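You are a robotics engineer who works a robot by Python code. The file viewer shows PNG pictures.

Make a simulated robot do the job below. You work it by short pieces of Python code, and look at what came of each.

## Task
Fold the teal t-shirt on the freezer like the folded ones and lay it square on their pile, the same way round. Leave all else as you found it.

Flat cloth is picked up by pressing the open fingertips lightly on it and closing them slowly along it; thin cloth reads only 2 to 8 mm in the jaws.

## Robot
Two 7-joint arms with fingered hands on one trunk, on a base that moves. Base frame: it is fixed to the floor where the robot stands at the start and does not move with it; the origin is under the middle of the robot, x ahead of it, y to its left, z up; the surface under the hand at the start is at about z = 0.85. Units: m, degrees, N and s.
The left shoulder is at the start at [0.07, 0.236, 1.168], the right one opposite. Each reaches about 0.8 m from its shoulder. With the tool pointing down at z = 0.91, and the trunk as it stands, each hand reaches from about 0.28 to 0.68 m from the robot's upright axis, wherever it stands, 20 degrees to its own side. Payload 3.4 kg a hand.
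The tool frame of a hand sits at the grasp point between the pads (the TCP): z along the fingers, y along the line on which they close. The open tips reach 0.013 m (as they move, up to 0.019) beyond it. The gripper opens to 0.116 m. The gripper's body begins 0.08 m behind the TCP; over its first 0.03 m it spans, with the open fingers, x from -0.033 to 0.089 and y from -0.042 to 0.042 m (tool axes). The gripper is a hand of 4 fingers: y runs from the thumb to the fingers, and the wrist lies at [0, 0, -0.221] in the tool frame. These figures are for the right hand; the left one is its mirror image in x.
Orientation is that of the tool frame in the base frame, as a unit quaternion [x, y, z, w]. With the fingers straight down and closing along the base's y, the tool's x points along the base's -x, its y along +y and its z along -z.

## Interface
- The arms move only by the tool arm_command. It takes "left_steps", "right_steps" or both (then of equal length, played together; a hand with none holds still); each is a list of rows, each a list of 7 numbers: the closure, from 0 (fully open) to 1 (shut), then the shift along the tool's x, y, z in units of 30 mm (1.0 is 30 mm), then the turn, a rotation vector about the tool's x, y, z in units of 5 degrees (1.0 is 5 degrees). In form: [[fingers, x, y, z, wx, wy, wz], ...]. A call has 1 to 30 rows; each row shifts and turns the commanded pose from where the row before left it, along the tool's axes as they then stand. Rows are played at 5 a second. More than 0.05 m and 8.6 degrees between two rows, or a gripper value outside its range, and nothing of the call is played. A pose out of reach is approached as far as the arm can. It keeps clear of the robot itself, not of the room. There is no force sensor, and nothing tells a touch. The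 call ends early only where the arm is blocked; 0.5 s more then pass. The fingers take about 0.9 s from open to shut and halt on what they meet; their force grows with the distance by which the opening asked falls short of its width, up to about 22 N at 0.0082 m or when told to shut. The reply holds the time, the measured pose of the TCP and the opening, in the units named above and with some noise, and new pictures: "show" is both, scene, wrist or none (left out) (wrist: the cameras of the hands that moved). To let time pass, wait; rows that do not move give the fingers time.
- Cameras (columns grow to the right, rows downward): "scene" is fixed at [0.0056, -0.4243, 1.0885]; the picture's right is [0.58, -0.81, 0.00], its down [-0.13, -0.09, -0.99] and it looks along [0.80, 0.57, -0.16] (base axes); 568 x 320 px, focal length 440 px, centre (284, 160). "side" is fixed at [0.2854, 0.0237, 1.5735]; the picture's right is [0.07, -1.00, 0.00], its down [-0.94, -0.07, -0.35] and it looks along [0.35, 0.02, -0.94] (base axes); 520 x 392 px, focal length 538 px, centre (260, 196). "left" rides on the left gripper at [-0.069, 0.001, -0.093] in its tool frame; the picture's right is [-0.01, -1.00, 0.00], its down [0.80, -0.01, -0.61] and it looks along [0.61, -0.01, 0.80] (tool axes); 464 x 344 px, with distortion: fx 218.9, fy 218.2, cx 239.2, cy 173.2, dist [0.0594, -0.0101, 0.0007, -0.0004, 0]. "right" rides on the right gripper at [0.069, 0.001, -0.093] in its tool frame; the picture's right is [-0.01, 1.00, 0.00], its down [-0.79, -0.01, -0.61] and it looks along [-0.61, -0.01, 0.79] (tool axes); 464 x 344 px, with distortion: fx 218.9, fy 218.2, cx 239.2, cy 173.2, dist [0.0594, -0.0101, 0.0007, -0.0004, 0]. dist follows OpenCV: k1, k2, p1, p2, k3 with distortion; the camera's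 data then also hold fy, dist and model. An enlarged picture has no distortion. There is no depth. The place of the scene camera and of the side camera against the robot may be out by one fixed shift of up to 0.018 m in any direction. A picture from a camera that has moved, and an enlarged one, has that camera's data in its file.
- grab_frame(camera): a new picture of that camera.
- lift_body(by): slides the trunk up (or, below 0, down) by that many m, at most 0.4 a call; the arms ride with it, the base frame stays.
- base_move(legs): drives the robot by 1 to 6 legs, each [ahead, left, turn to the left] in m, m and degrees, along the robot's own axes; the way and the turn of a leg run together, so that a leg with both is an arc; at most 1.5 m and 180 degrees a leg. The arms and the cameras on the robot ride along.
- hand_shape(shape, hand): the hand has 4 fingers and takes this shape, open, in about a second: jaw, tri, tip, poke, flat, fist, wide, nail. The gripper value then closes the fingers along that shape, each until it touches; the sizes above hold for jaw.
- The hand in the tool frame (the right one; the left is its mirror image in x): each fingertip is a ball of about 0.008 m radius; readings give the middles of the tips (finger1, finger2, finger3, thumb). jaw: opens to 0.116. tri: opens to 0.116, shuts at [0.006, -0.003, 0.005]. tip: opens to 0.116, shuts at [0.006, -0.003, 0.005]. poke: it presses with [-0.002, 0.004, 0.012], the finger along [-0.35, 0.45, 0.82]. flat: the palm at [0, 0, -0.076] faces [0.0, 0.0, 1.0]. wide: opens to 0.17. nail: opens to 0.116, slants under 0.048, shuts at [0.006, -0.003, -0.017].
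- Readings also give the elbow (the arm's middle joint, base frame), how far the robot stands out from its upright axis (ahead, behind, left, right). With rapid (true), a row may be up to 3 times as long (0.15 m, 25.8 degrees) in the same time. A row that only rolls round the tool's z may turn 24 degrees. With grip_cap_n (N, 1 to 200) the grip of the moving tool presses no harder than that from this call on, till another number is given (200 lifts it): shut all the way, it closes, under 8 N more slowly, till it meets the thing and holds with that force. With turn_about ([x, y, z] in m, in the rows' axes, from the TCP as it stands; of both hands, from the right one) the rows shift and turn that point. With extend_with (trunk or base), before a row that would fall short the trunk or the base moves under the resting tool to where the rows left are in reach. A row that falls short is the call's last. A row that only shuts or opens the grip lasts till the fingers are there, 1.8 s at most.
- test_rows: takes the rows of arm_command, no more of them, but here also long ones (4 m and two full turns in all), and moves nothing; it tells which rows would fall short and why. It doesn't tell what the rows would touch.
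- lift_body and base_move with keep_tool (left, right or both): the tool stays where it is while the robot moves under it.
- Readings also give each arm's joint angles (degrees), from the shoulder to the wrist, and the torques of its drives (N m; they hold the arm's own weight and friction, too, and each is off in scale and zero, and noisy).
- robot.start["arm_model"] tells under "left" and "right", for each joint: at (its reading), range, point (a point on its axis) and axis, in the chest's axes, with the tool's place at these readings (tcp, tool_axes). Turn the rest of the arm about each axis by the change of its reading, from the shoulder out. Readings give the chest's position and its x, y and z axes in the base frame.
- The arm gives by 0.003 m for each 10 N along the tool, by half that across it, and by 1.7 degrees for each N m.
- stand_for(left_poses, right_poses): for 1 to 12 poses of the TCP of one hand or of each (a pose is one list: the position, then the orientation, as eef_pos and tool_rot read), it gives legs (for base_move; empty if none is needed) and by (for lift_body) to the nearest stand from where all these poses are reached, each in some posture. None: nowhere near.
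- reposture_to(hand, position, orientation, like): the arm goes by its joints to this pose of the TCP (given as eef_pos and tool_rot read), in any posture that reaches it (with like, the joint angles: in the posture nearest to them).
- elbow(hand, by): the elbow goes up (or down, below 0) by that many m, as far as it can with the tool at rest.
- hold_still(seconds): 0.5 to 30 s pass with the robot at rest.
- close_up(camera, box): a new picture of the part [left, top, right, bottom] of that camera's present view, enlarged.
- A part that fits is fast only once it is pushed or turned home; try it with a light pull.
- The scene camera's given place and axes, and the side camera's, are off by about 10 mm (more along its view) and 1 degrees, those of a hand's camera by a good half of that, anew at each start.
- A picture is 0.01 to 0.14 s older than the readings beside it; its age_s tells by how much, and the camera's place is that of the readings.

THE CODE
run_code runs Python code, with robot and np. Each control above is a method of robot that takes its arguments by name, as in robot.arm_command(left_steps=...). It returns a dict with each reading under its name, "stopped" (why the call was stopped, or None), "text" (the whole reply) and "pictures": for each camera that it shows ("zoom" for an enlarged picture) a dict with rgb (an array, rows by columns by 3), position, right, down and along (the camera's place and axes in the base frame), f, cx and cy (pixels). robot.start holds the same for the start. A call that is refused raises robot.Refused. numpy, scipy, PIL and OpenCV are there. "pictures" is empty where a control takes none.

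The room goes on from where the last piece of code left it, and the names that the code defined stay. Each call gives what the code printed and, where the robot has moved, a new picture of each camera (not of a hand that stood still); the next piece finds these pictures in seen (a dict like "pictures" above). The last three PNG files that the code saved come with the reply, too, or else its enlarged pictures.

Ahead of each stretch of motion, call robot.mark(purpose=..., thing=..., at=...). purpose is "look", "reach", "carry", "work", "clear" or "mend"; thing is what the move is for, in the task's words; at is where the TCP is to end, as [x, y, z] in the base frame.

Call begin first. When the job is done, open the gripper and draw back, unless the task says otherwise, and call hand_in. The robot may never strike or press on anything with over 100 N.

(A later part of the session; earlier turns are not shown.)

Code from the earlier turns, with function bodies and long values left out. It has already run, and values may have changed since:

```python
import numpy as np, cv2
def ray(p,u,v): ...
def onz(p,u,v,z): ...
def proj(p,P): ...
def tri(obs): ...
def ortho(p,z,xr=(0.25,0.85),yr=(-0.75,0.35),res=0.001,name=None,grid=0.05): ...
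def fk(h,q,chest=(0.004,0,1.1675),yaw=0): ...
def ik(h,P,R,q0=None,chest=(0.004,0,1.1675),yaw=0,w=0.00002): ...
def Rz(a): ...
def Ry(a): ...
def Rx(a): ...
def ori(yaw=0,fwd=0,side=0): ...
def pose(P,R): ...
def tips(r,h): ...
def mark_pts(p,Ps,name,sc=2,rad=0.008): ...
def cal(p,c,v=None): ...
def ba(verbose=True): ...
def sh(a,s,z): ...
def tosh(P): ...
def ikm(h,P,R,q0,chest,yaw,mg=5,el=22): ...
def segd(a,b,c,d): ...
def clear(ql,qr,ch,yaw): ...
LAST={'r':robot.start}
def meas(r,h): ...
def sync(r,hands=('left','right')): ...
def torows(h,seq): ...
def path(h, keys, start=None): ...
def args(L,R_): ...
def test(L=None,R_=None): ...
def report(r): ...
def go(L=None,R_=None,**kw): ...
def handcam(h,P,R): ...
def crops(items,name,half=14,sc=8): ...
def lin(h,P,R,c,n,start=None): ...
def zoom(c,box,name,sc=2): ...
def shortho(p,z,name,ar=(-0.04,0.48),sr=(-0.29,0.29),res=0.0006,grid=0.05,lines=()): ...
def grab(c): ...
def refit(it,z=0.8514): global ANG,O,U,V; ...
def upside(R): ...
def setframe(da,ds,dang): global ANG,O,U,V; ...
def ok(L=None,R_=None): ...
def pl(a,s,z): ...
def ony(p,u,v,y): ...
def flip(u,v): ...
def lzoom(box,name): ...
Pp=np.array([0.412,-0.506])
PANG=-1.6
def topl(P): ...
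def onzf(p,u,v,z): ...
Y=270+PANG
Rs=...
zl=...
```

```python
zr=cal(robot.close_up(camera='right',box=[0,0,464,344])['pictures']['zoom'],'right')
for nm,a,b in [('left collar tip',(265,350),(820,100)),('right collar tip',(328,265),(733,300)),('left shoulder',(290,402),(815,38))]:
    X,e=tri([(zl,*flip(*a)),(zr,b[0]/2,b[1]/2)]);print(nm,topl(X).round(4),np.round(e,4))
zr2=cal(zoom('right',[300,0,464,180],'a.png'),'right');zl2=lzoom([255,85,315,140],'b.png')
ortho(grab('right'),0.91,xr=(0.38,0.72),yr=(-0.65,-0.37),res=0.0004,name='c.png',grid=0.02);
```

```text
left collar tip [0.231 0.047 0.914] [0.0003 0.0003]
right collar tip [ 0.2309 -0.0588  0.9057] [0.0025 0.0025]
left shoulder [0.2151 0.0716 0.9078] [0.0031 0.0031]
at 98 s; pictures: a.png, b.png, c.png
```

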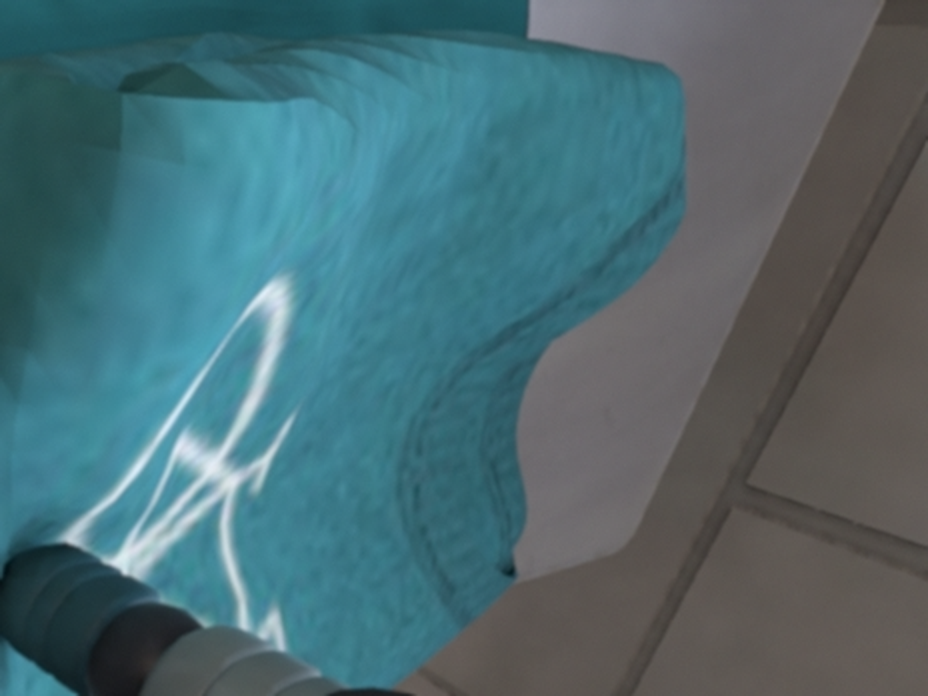

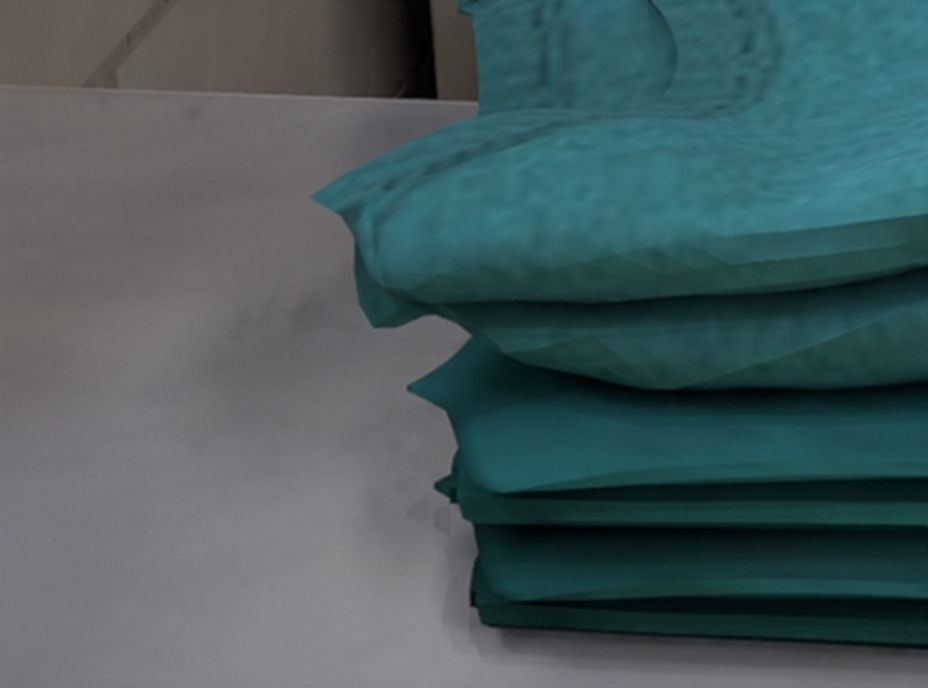

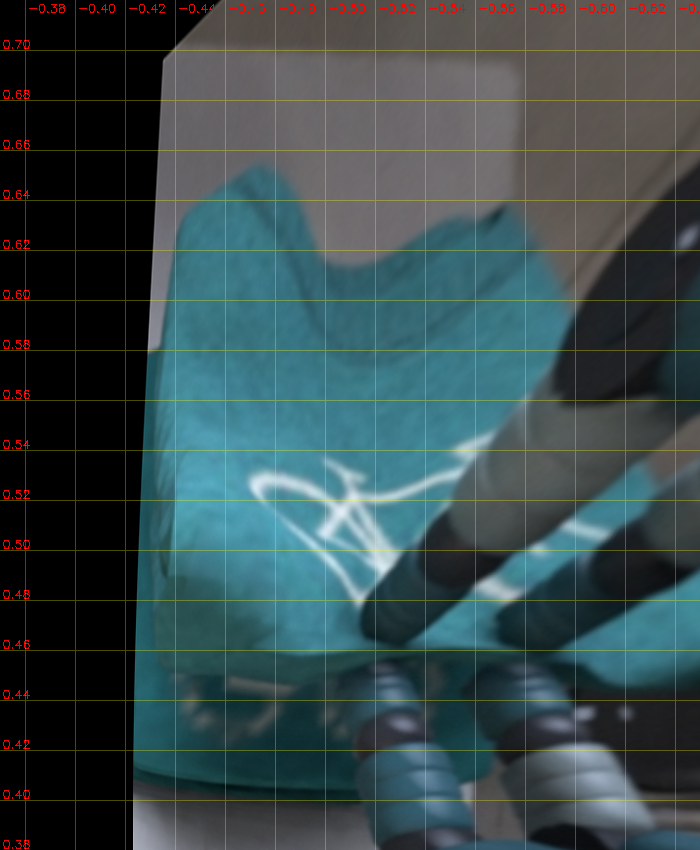

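```python
Rs=path('right',[(4,pl(0.006,0.004,0.943),ori(Y,27),1),(8,pl(0.001,0.005,0.909),ori(Y,28),1)])
if ok(None,Rs):
    r=go(None,Rs);print(topl(meas(r,'right')[0]))
    zl=lzoom([180,60,320,170],'a.png');zr=cal(zoom('right',[0,0,464,344],'b.png'),'right')
```

```text
every row is in reach
right fingertips at the last pose, as now bent (base frame): [[0.423, -0.484, 0.912], [0.421, -0.522, 0.911], [0.407, -0.522, 0.903], [0.407, -0.484, 0.904]]
t 100.5 stopped None
left [ 0.4925 -0.1248  1.141 ] err mm [-1.9 -1.5  1. ] deg [0. 0. 0.] w 0.1157 q [73.5, 59.4, -63.4, 104.6, -70.0, 79.4, 43.4]
right [ 0.4134 -0.5033  0.911 ] err mm [ 0.3 -2.3  2. ] deg [ 0.3 -0.1  0. ] w 0.0111 q [67.5, 70.0, -108.8, 134.6, -155.8, 63.2, -92.6]
[0.00132407 0.00273804 0.911     ]
at 101 s; pictures: scene, right, side, a.png, b.png
```

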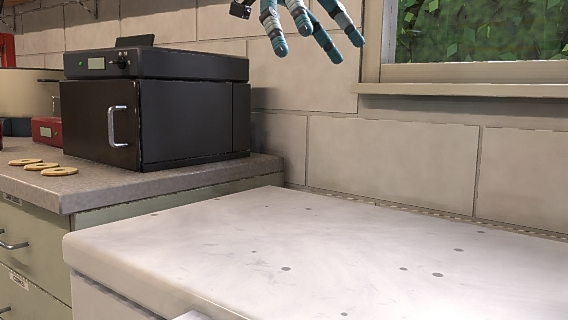

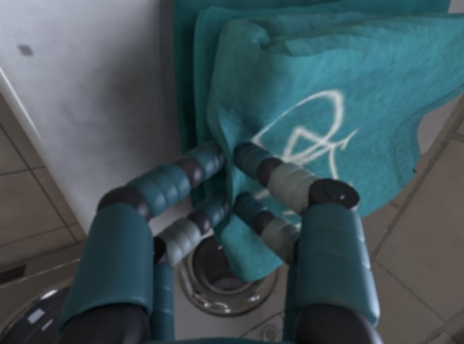

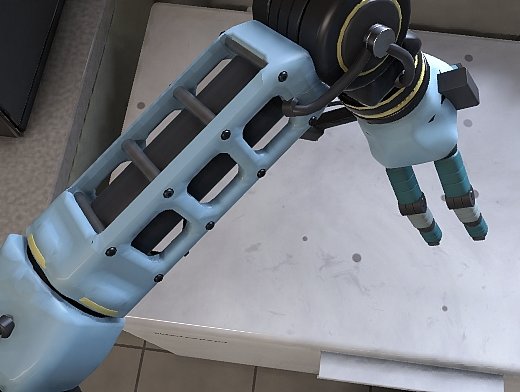

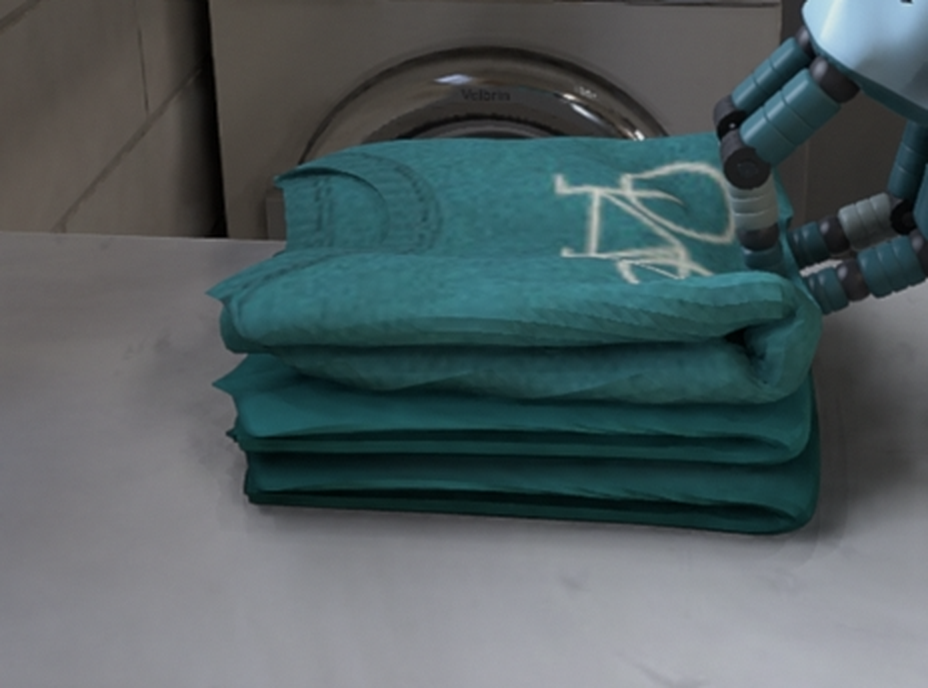

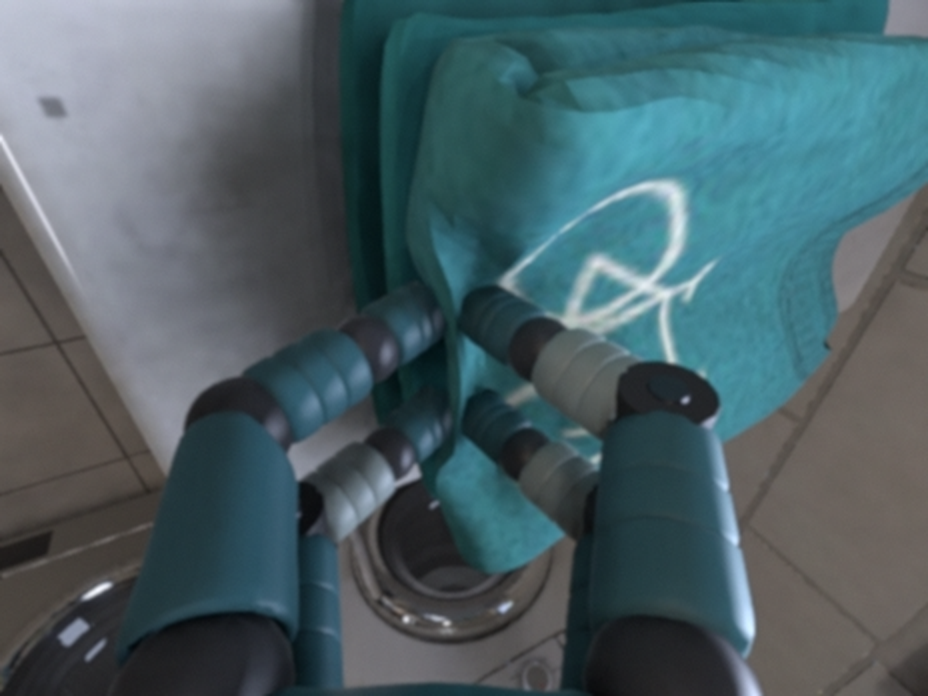

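```python
for nm,a,b in [('left fold inner',(748,333),(533,82)),('right collar tip',(275,178),(828,345)),('saddle/handlebar',(558,178),(612,470))]:
    X,e=tri([(zl,*flip(*a)),(zr,b[0]/2,b[1]/2)]);print(nm,topl(X).round(4),np.round(e,4))
for z in (0.905,0.915,0.925): print(z,'right fold corner',topl(onz(zr,490/2,572/2,z)).round(3),'right edge mid',topl(onz(zr,750/2,425/2,z)).round(3),'left edge',topl(onz(zr,600/2,30/2,z-0.015)).round(3))
print('pile left edge',topl(onz(zr,600/2,10/2,0.875)).round(3),topl(onz(zr,420/2,14/2,0.877)).round(3))
print('left collar tip',[topl(onzf(zl,206,291,z)).round(3) for z in (0.905,0.912)])
```

```text
left fold inner [0.0196 0.0742 0.9169] [0.0018 0.0018]
right collar tip [ 0.2133 -0.0548  0.9124] [0.0024 0.0024]
saddle/handlebar [ 0.0911 -0.0995  0.8951] [0.0039 0.0039]
0.905 right fold corner [ 0.017 -0.123  0.905] right edge mid [ 0.196 -0.115  0.905] left edge [0.056 0.082 0.89 ]
0.915 right fold corner [ 0.011 -0.101  0.915] right edge mid [ 0.171 -0.093  0.915] left edge [0.047 0.082 0.9  ]
0.925 right fold corner [ 0.005 -0.079  0.925] right edge mid [ 0.146 -0.072  0.925] left edge [0.038 0.083 0.91 ]
pile left edge [0.068 0.086 0.875] [0.012 0.086 0.877]
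left collar tip [array([0.221, 0.033, 0.905]), array([0.217, 0.045, 0.912])]
at 101 s; pictures: none, as the robot has not moved
```

```python
Rs=path('right',[(3,pl(-0.002,0.005,0.911),ori(Y,28),0.76),(7,pl(-0.004,0.005,0.95),ori(Y,22),0.70),(12,pl(0.05,0.0,1.0),ori(Y,8),0.5)])
if ok(None,Rs):
    robot.mark(purpose='clear',thing='folded teal t-shirt on the pile',at=[float(x) for x in Rs[-1][0]])
    r=go(None,Rs)
    zl=lzoom([180,60,320,170],'a.png');zr=cal(zoom('right',[0,0,464,344],'b.png'),'right')
    ortho(grab('right'),0.91,xr=(0.38,0.72),yr=(-0.65,-0.37),res=0.0004,name='c.png',grid=0.02);
```

```text
every row is in reach
right fingertips at the last pose, as now bent (base frame): [[0.472, -0.491, 1.0], [0.47, -0.529, 1.0], [0.454, -0.528, 0.997], [0.454, -0.49, 0.998]]
t 103.5 stopped None
left [ 0.4929 -0.1246  1.1408] err mm [-1.5 -1.3  0.8] deg [0. 0. 0.] w 0.1157 q [73.5, 59.5, -63.3, 104.8, -69.9, 79.4, 43.4]
right [ 0.4639 -0.5113  1.0007] err mm [ 1.9 -3.9  0.7] deg [ 0.2 -0.1  0.3] w 0.0572 q [83.3, 64.2, -94.9, 120.2, -105.1, 77.4, -120.4]
at 103 s; pictures: scene, right, side, a.png, b.png, c.png
```

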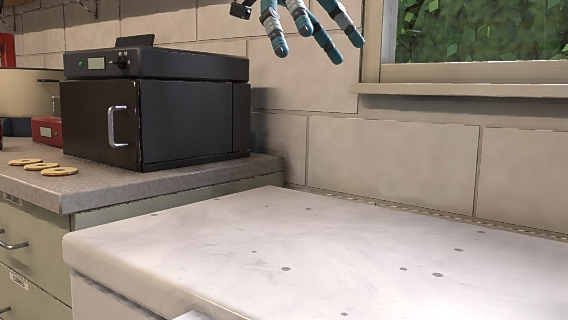

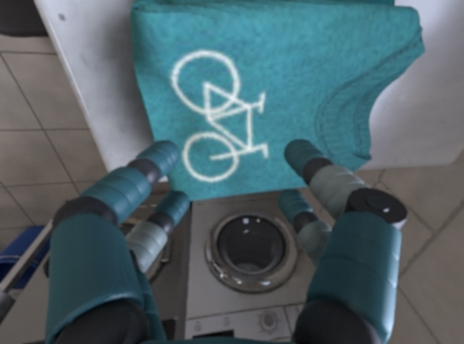

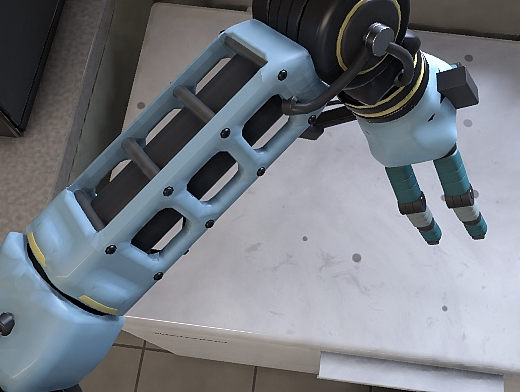

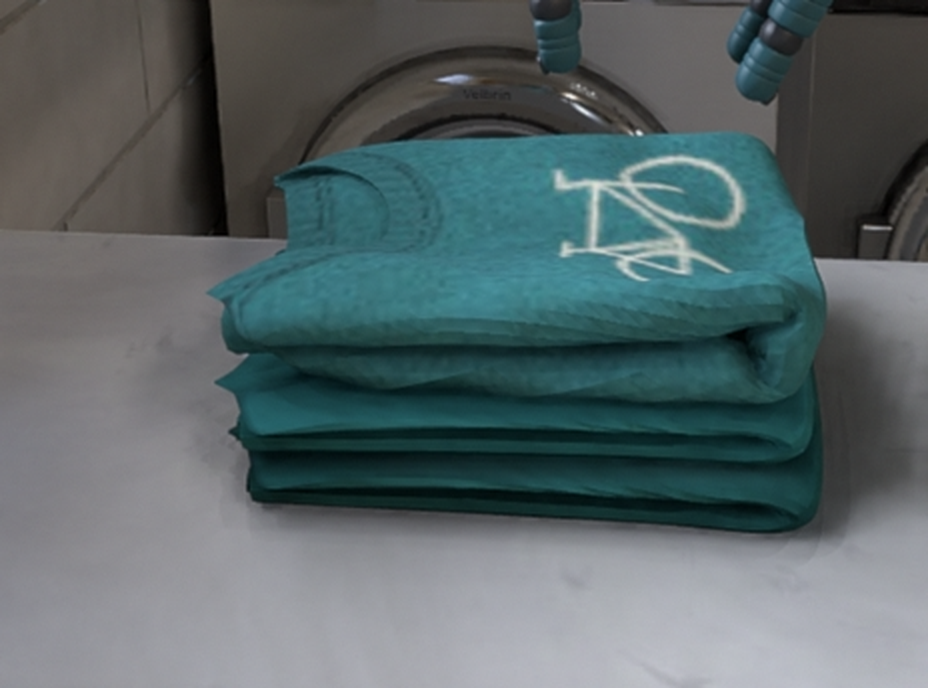

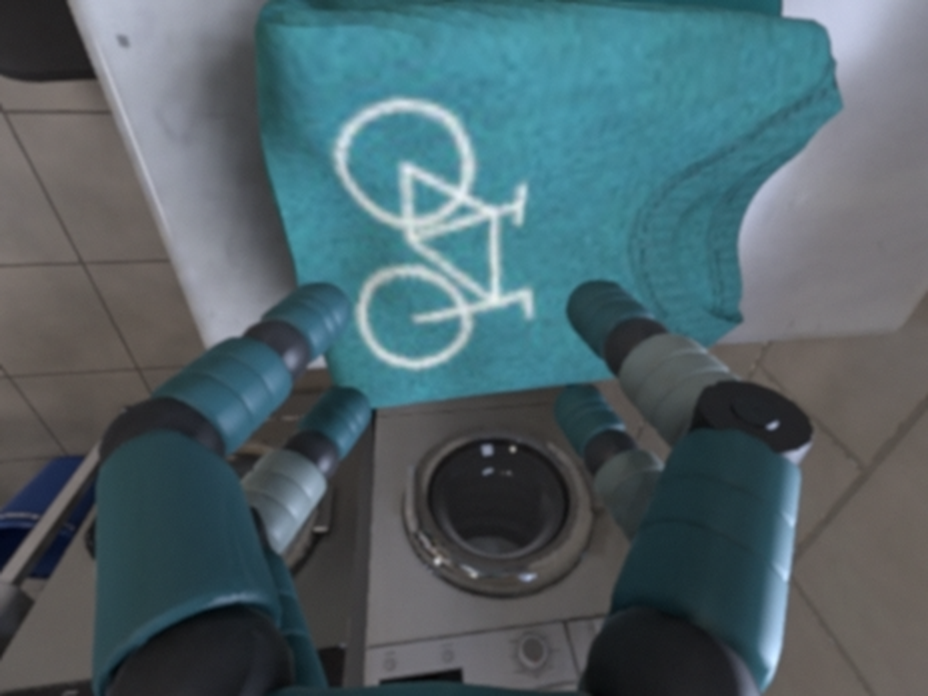

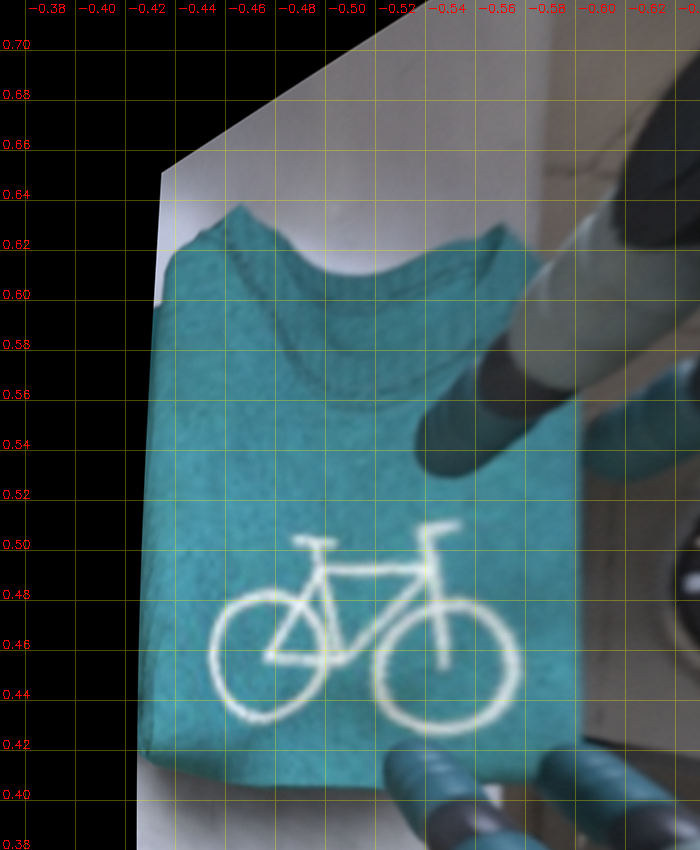

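```python
for nm,a,b in [('left collar tip',(206,291),(843,104)),('right collar tip',(274,180),(741,320)),('handlebar end',(558,172),(531,318)),('front hub',(686,190),(415,321)),('saddle',(566,249),(521,205)),('front wheel right',(690,157),(415,367)),('neck front',(440,215),(630,235))]:
    X,e=tri([(zl,*flip(*a)),(zr,b[0]/2,b[1]/2)]);print(nm,topl(X).round(4),np.round(e,4))
print('fold left top',[topl(ony(zl,*flip(770,285),y)).round(3) for y in (-0.43,-0.44)])
print('side mid top',[topl(ony(zl,*flip(450,300),y)).round(3) for y in (-0.44,-0.45)])
print('right edge top',[topl(ony(zl,*flip(u,v),-0.597)).round(3) for u,v in ((370,143),(550,138),(740,133))])
za_=lzoom([240,85,300,130],'a.png');zb_=lzoom([190,80,250,125],'b.png')
```

```text
left collar tip [0.2167 0.0492 0.9158] [0.0016 0.0016]
right collar tip [ 0.2159 -0.0558  0.91  ] [0.0022 0.0022]
handlebar end [ 0.092  -0.0322  0.9274] [0.0029 0.0029]
front hub [ 0.0392 -0.0359  0.9175] [0.0032 0.0032]
saddle [0.0871 0.0163 0.9179] [0.0024 0.0024]
front wheel right [ 0.0367 -0.0599  0.9215] [0.0036 0.0036]
neck front [0.1354 0.0028 0.9238] [0.0008 0.0008]
fold left top [array([0.015, 0.076, 0.938]), array([0.014, 0.066, 0.932])]
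side mid top [array([0.124, 0.069, 0.925]), array([0.125, 0.06 , 0.919])]
right edge top [array([ 0.177, -0.086,  0.913]), array([ 0.095, -0.088,  0.916]), array([ 0.009, -0.091,  0.919])]
at 103 s; pictures: a.png, b.png
```

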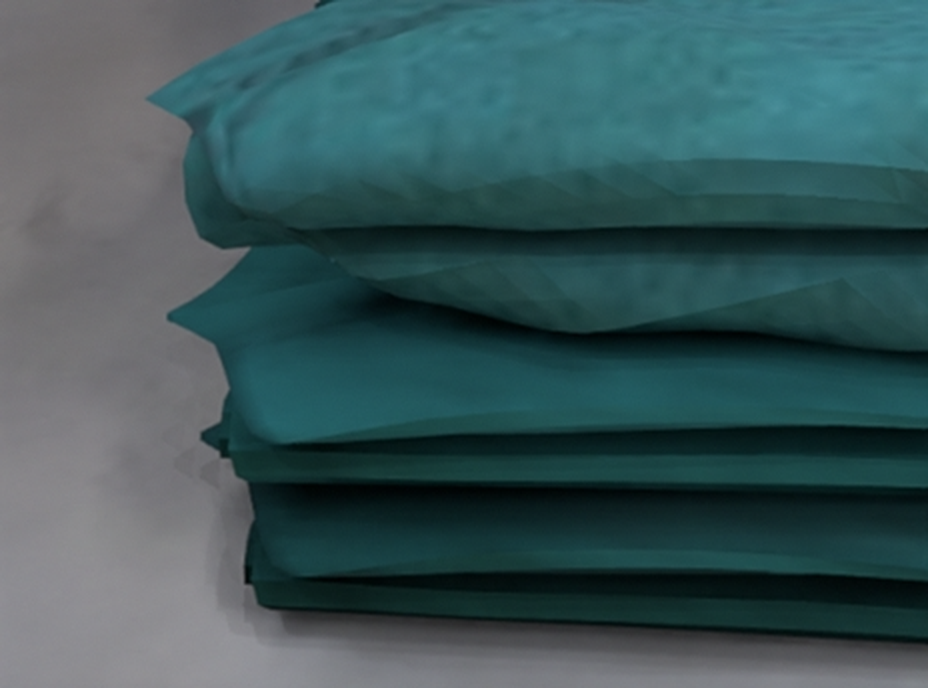

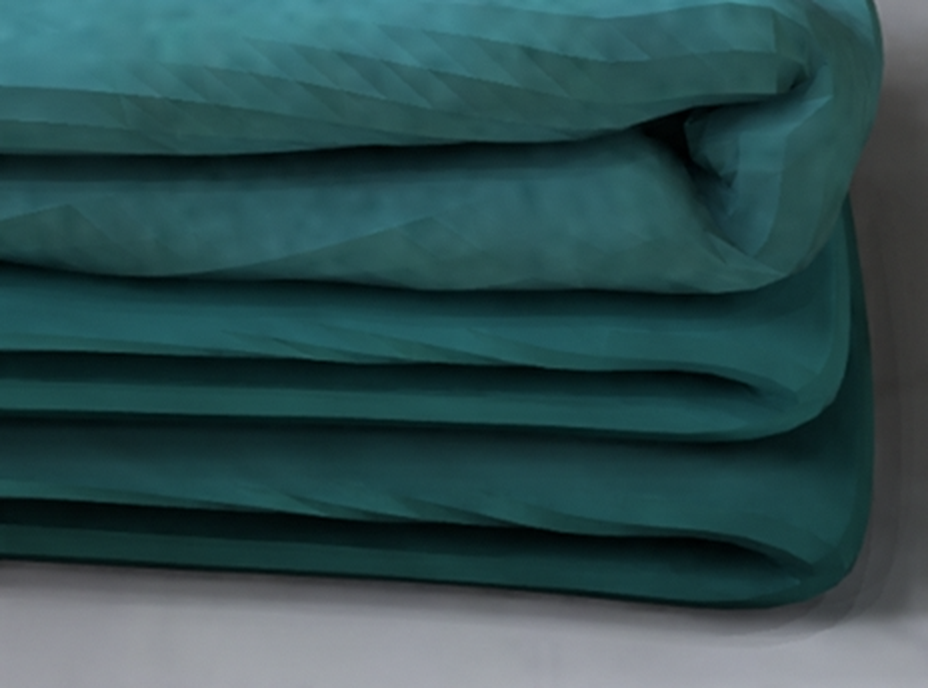

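```python
Rv=ori(Y,0)
Rs=path('right',[(5,pl(0.085,0.043,0.958),Rv,0.0),(8,pl(0.085,0.043,0.925),Rv,0.0),(11,pl(0.085,0.043,0.908),Rv,0.0),(12,pl(0.085,0.043,0.908),Rv,0.0)])
if ok(None,Rs):
    robot.mark(purpose='work',thing='press the folded teal t-shirt flat on the pile',at=[float(x) for x in Rs[-1][0]])
    r=go(None,Rs)
    zl=lzoom([180,60,320,170],'a.png')
    Rs=path('right',[(3,pl(0.085,0.043,0.935),Rv,0.0),(7,pl(0.085,0.0,0.965),Rv,0.0)])
    r=go(None,Rs)
    zl=lzoom([180,60,320,170],'b.png')
```

```text
every row is in reach
right fingertips at the last pose, as now bent (base frame): [[0.537, -0.449, 0.904], [0.536, -0.487, 0.904], [0.462, -0.485, 0.904], [0.464, -0.448, 0.904]]
t 106.1 stopped None
left [ 0.4926 -0.1235  1.1427] err mm [-1.8 -0.2  2.7] deg [0. 0. 0.] w 0.1157 q [73.4, 59.4, -63.4, 104.7, -70.0, 79.4, 43.3]
right [ 0.4989 -0.4659  0.9128] err mm [ 0.7 -0.5  4.8] deg [ 0.1 -0.2  0.1] w 0.1159 q [76.4, 44.5, -99.2, 96.0, -102.4, 72.2, -123.9]
t 108.6 stopped None
left [ 0.4935 -0.1252  1.1422] err mm [-0.9 -1.9  2.2] deg [0. 0. 0.] w 0.1157 q [73.5, 59.5, -63.3, 104.8, -69.9, 79.4, 43.4]
right [ 0.4976 -0.5116  0.9664] err mm [ 0.6 -3.2  1.4] deg [-0.  -0.2  0.1] w 0.1155 q [81.3, 53.9, -96.1, 102.0, -98.1, 77.9, -128.9]
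at 109 s; pictures: scene, right, side, a.png, b.png
```

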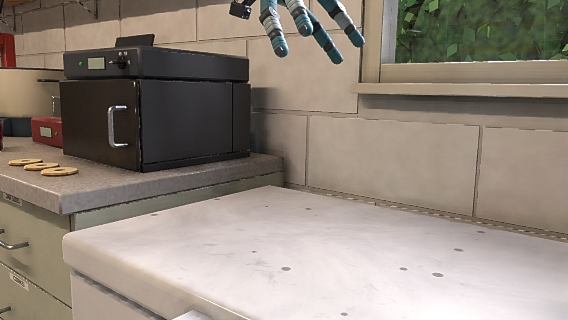

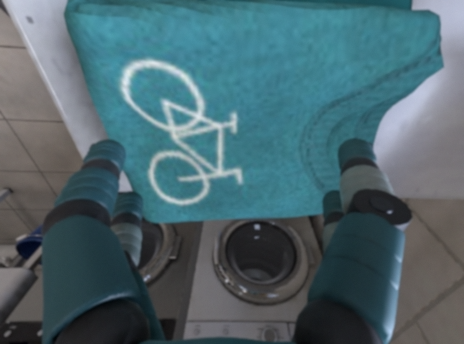

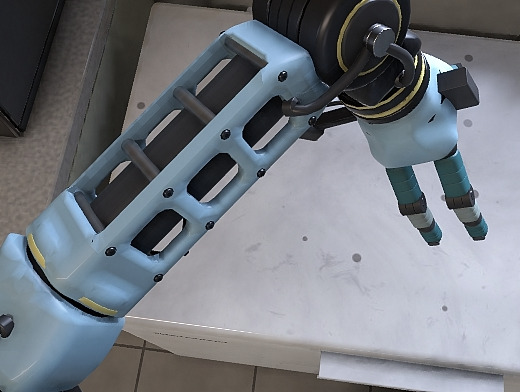

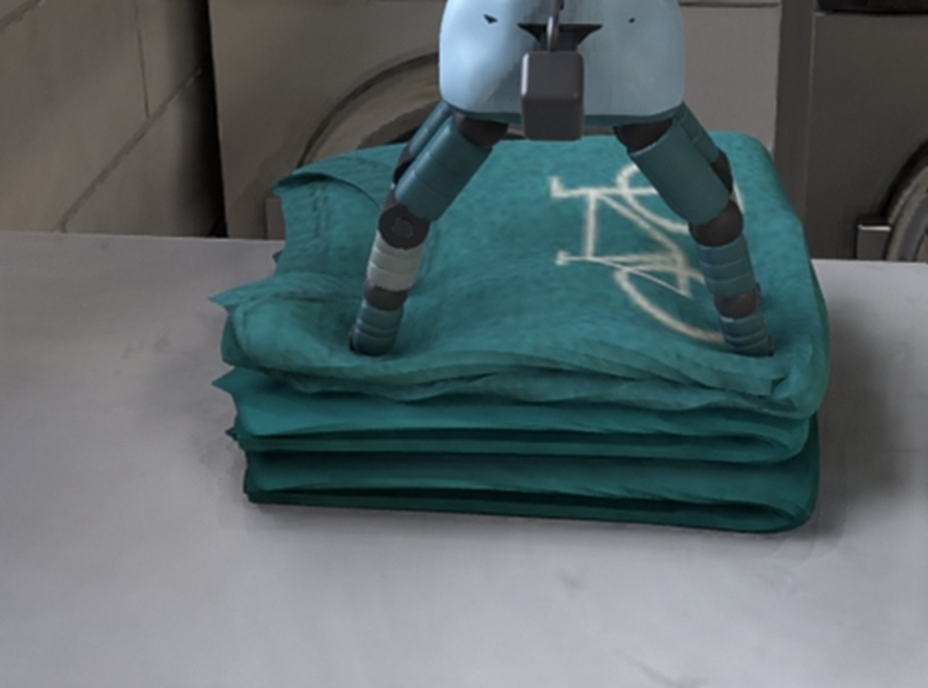

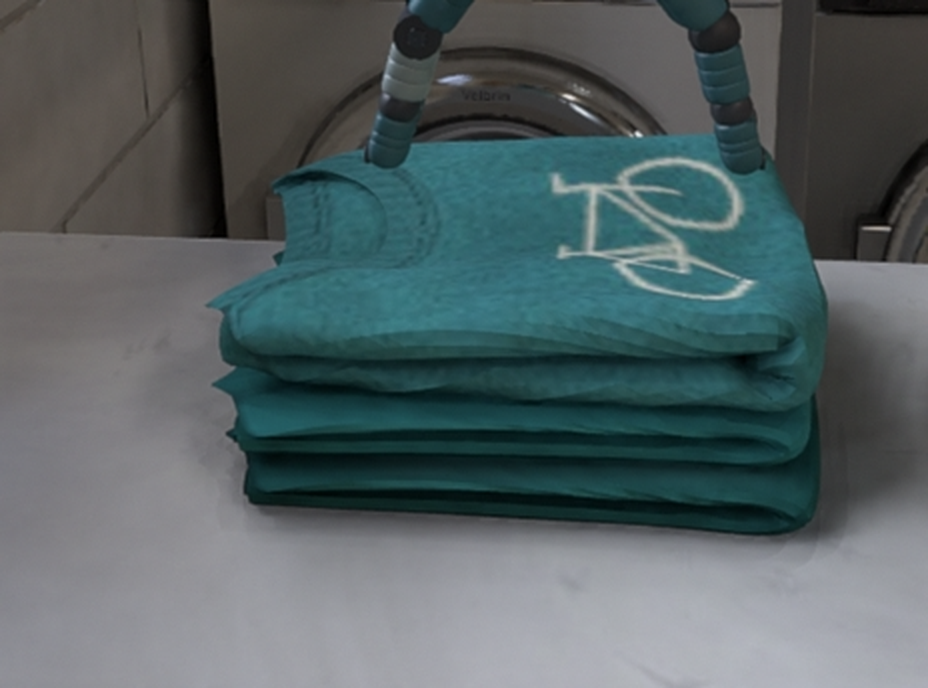

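```python
Rs=path('right',[(4,pl(0.085,-0.044,0.945),Rv,0.0),(6,pl(0.085,-0.046,0.922),Rv,0.0),(9,pl(0.085,-0.046,0.9085),Rv,0.0),(10,pl(0.085,-0.046,0.9085),Rv,0.0)])
Rs2=path('right',[(3,pl(0.085,-0.046,0.94),Rv,0.0),(10,pl(0.09,0.0,1.09),ori(Y,0),0.0)],Rs[-1])
if ok(None,Rs+Rs2):
    r=go(None,Rs)
    zl=lzoom([180,60,320,170],'a.png')
    robot.mark(purpose='clear',thing='folded teal t-shirt on the pile',at=[float(x) for x in Rs2[-1][0]])
    r=go(None,Rs2)
    zl=lzoom([180,60,320,170],'b.png')
    ortho(grab('right'),0.912,xr=(0.38,0.72),yr=(-0.65,-0.37),res=0.0004,name='c.png',grid=0.02);
```

```text
every row is in reach
right fingertips at the last pose, as now bent (base frame): [[0.57, -0.493, 1.087], [0.569, -0.531, 1.087], [0.436, -0.528, 1.087], [0.438, -0.49, 1.087]]
t 110.8 stopped None
left [ 0.4917 -0.1239  1.141 ] err mm [-2.7 -0.6  1. ] deg [0. 0. 0.] w 0.1157 q [73.4, 59.4, -63.4, 104.6, -70.0, 79.4, 43.3]
right [ 0.4952 -0.5554  0.9133] err mm [-0.5 -1.   4.8] deg [ 0.1 -0.6 -0. ] w 0.1155 q [75.2, 57.3, -98.1, 97.2, -101.3, 70.4, -135.6]
t 113.5 stopped None
left [ 0.4928 -0.1249  1.1404] err mm [-1.6 -1.6  0.4] deg [0. 0. 0.] w 0.1157 q [73.3, 59.5, -63.4, 104.8, -70.1, 79.2, 43.3]
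right [ 0.5049 -0.511   1.0947] err mm [ 2.9 -2.5  4.7] deg [0.  0.  0.1] w 0.1151 q [91.9, 54.9, -87.4, 103.4, -88.2, 93.5, -129.6]
at 113 s; pictures: scene, right, side, a.png, b.png, c.png
```

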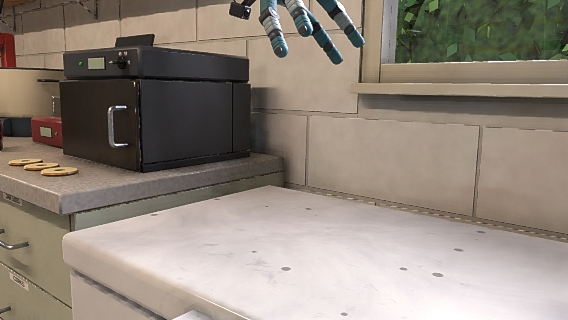

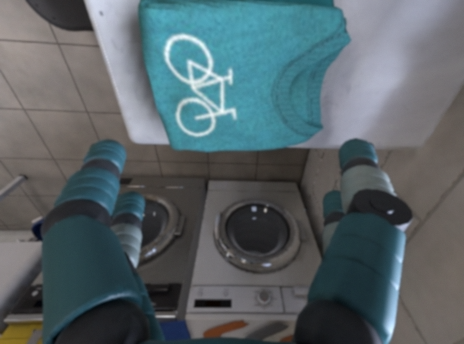

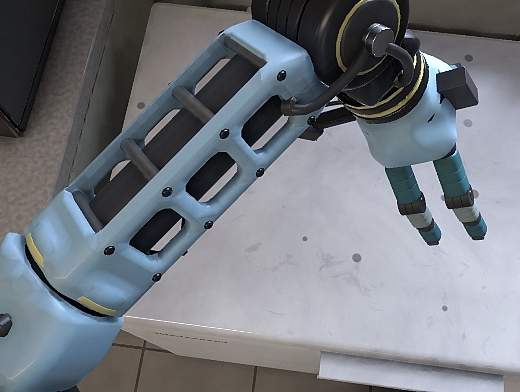

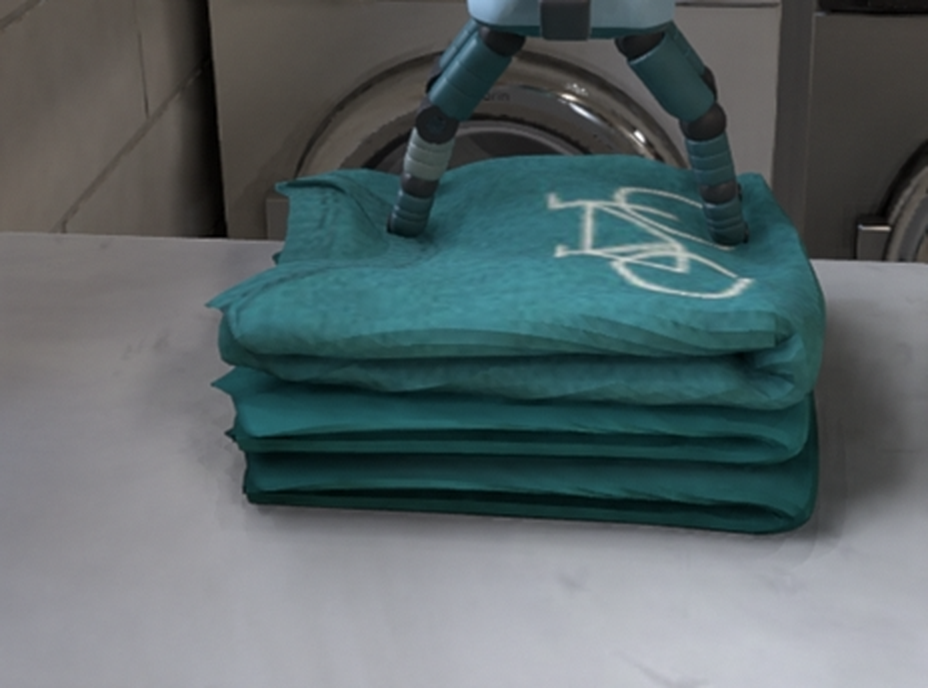

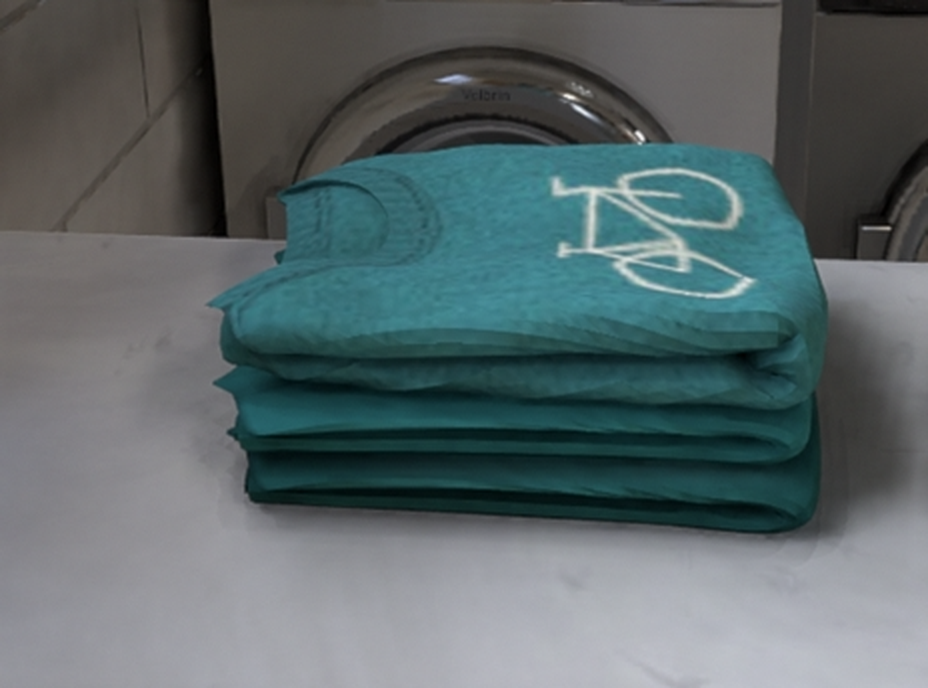

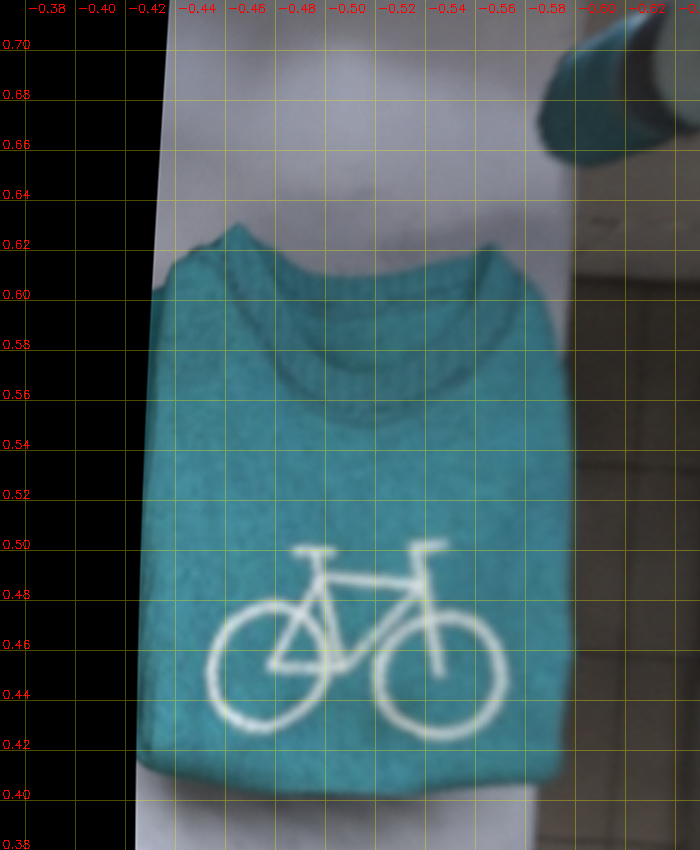

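Request:
hand_in()

```text
Handed in.
```

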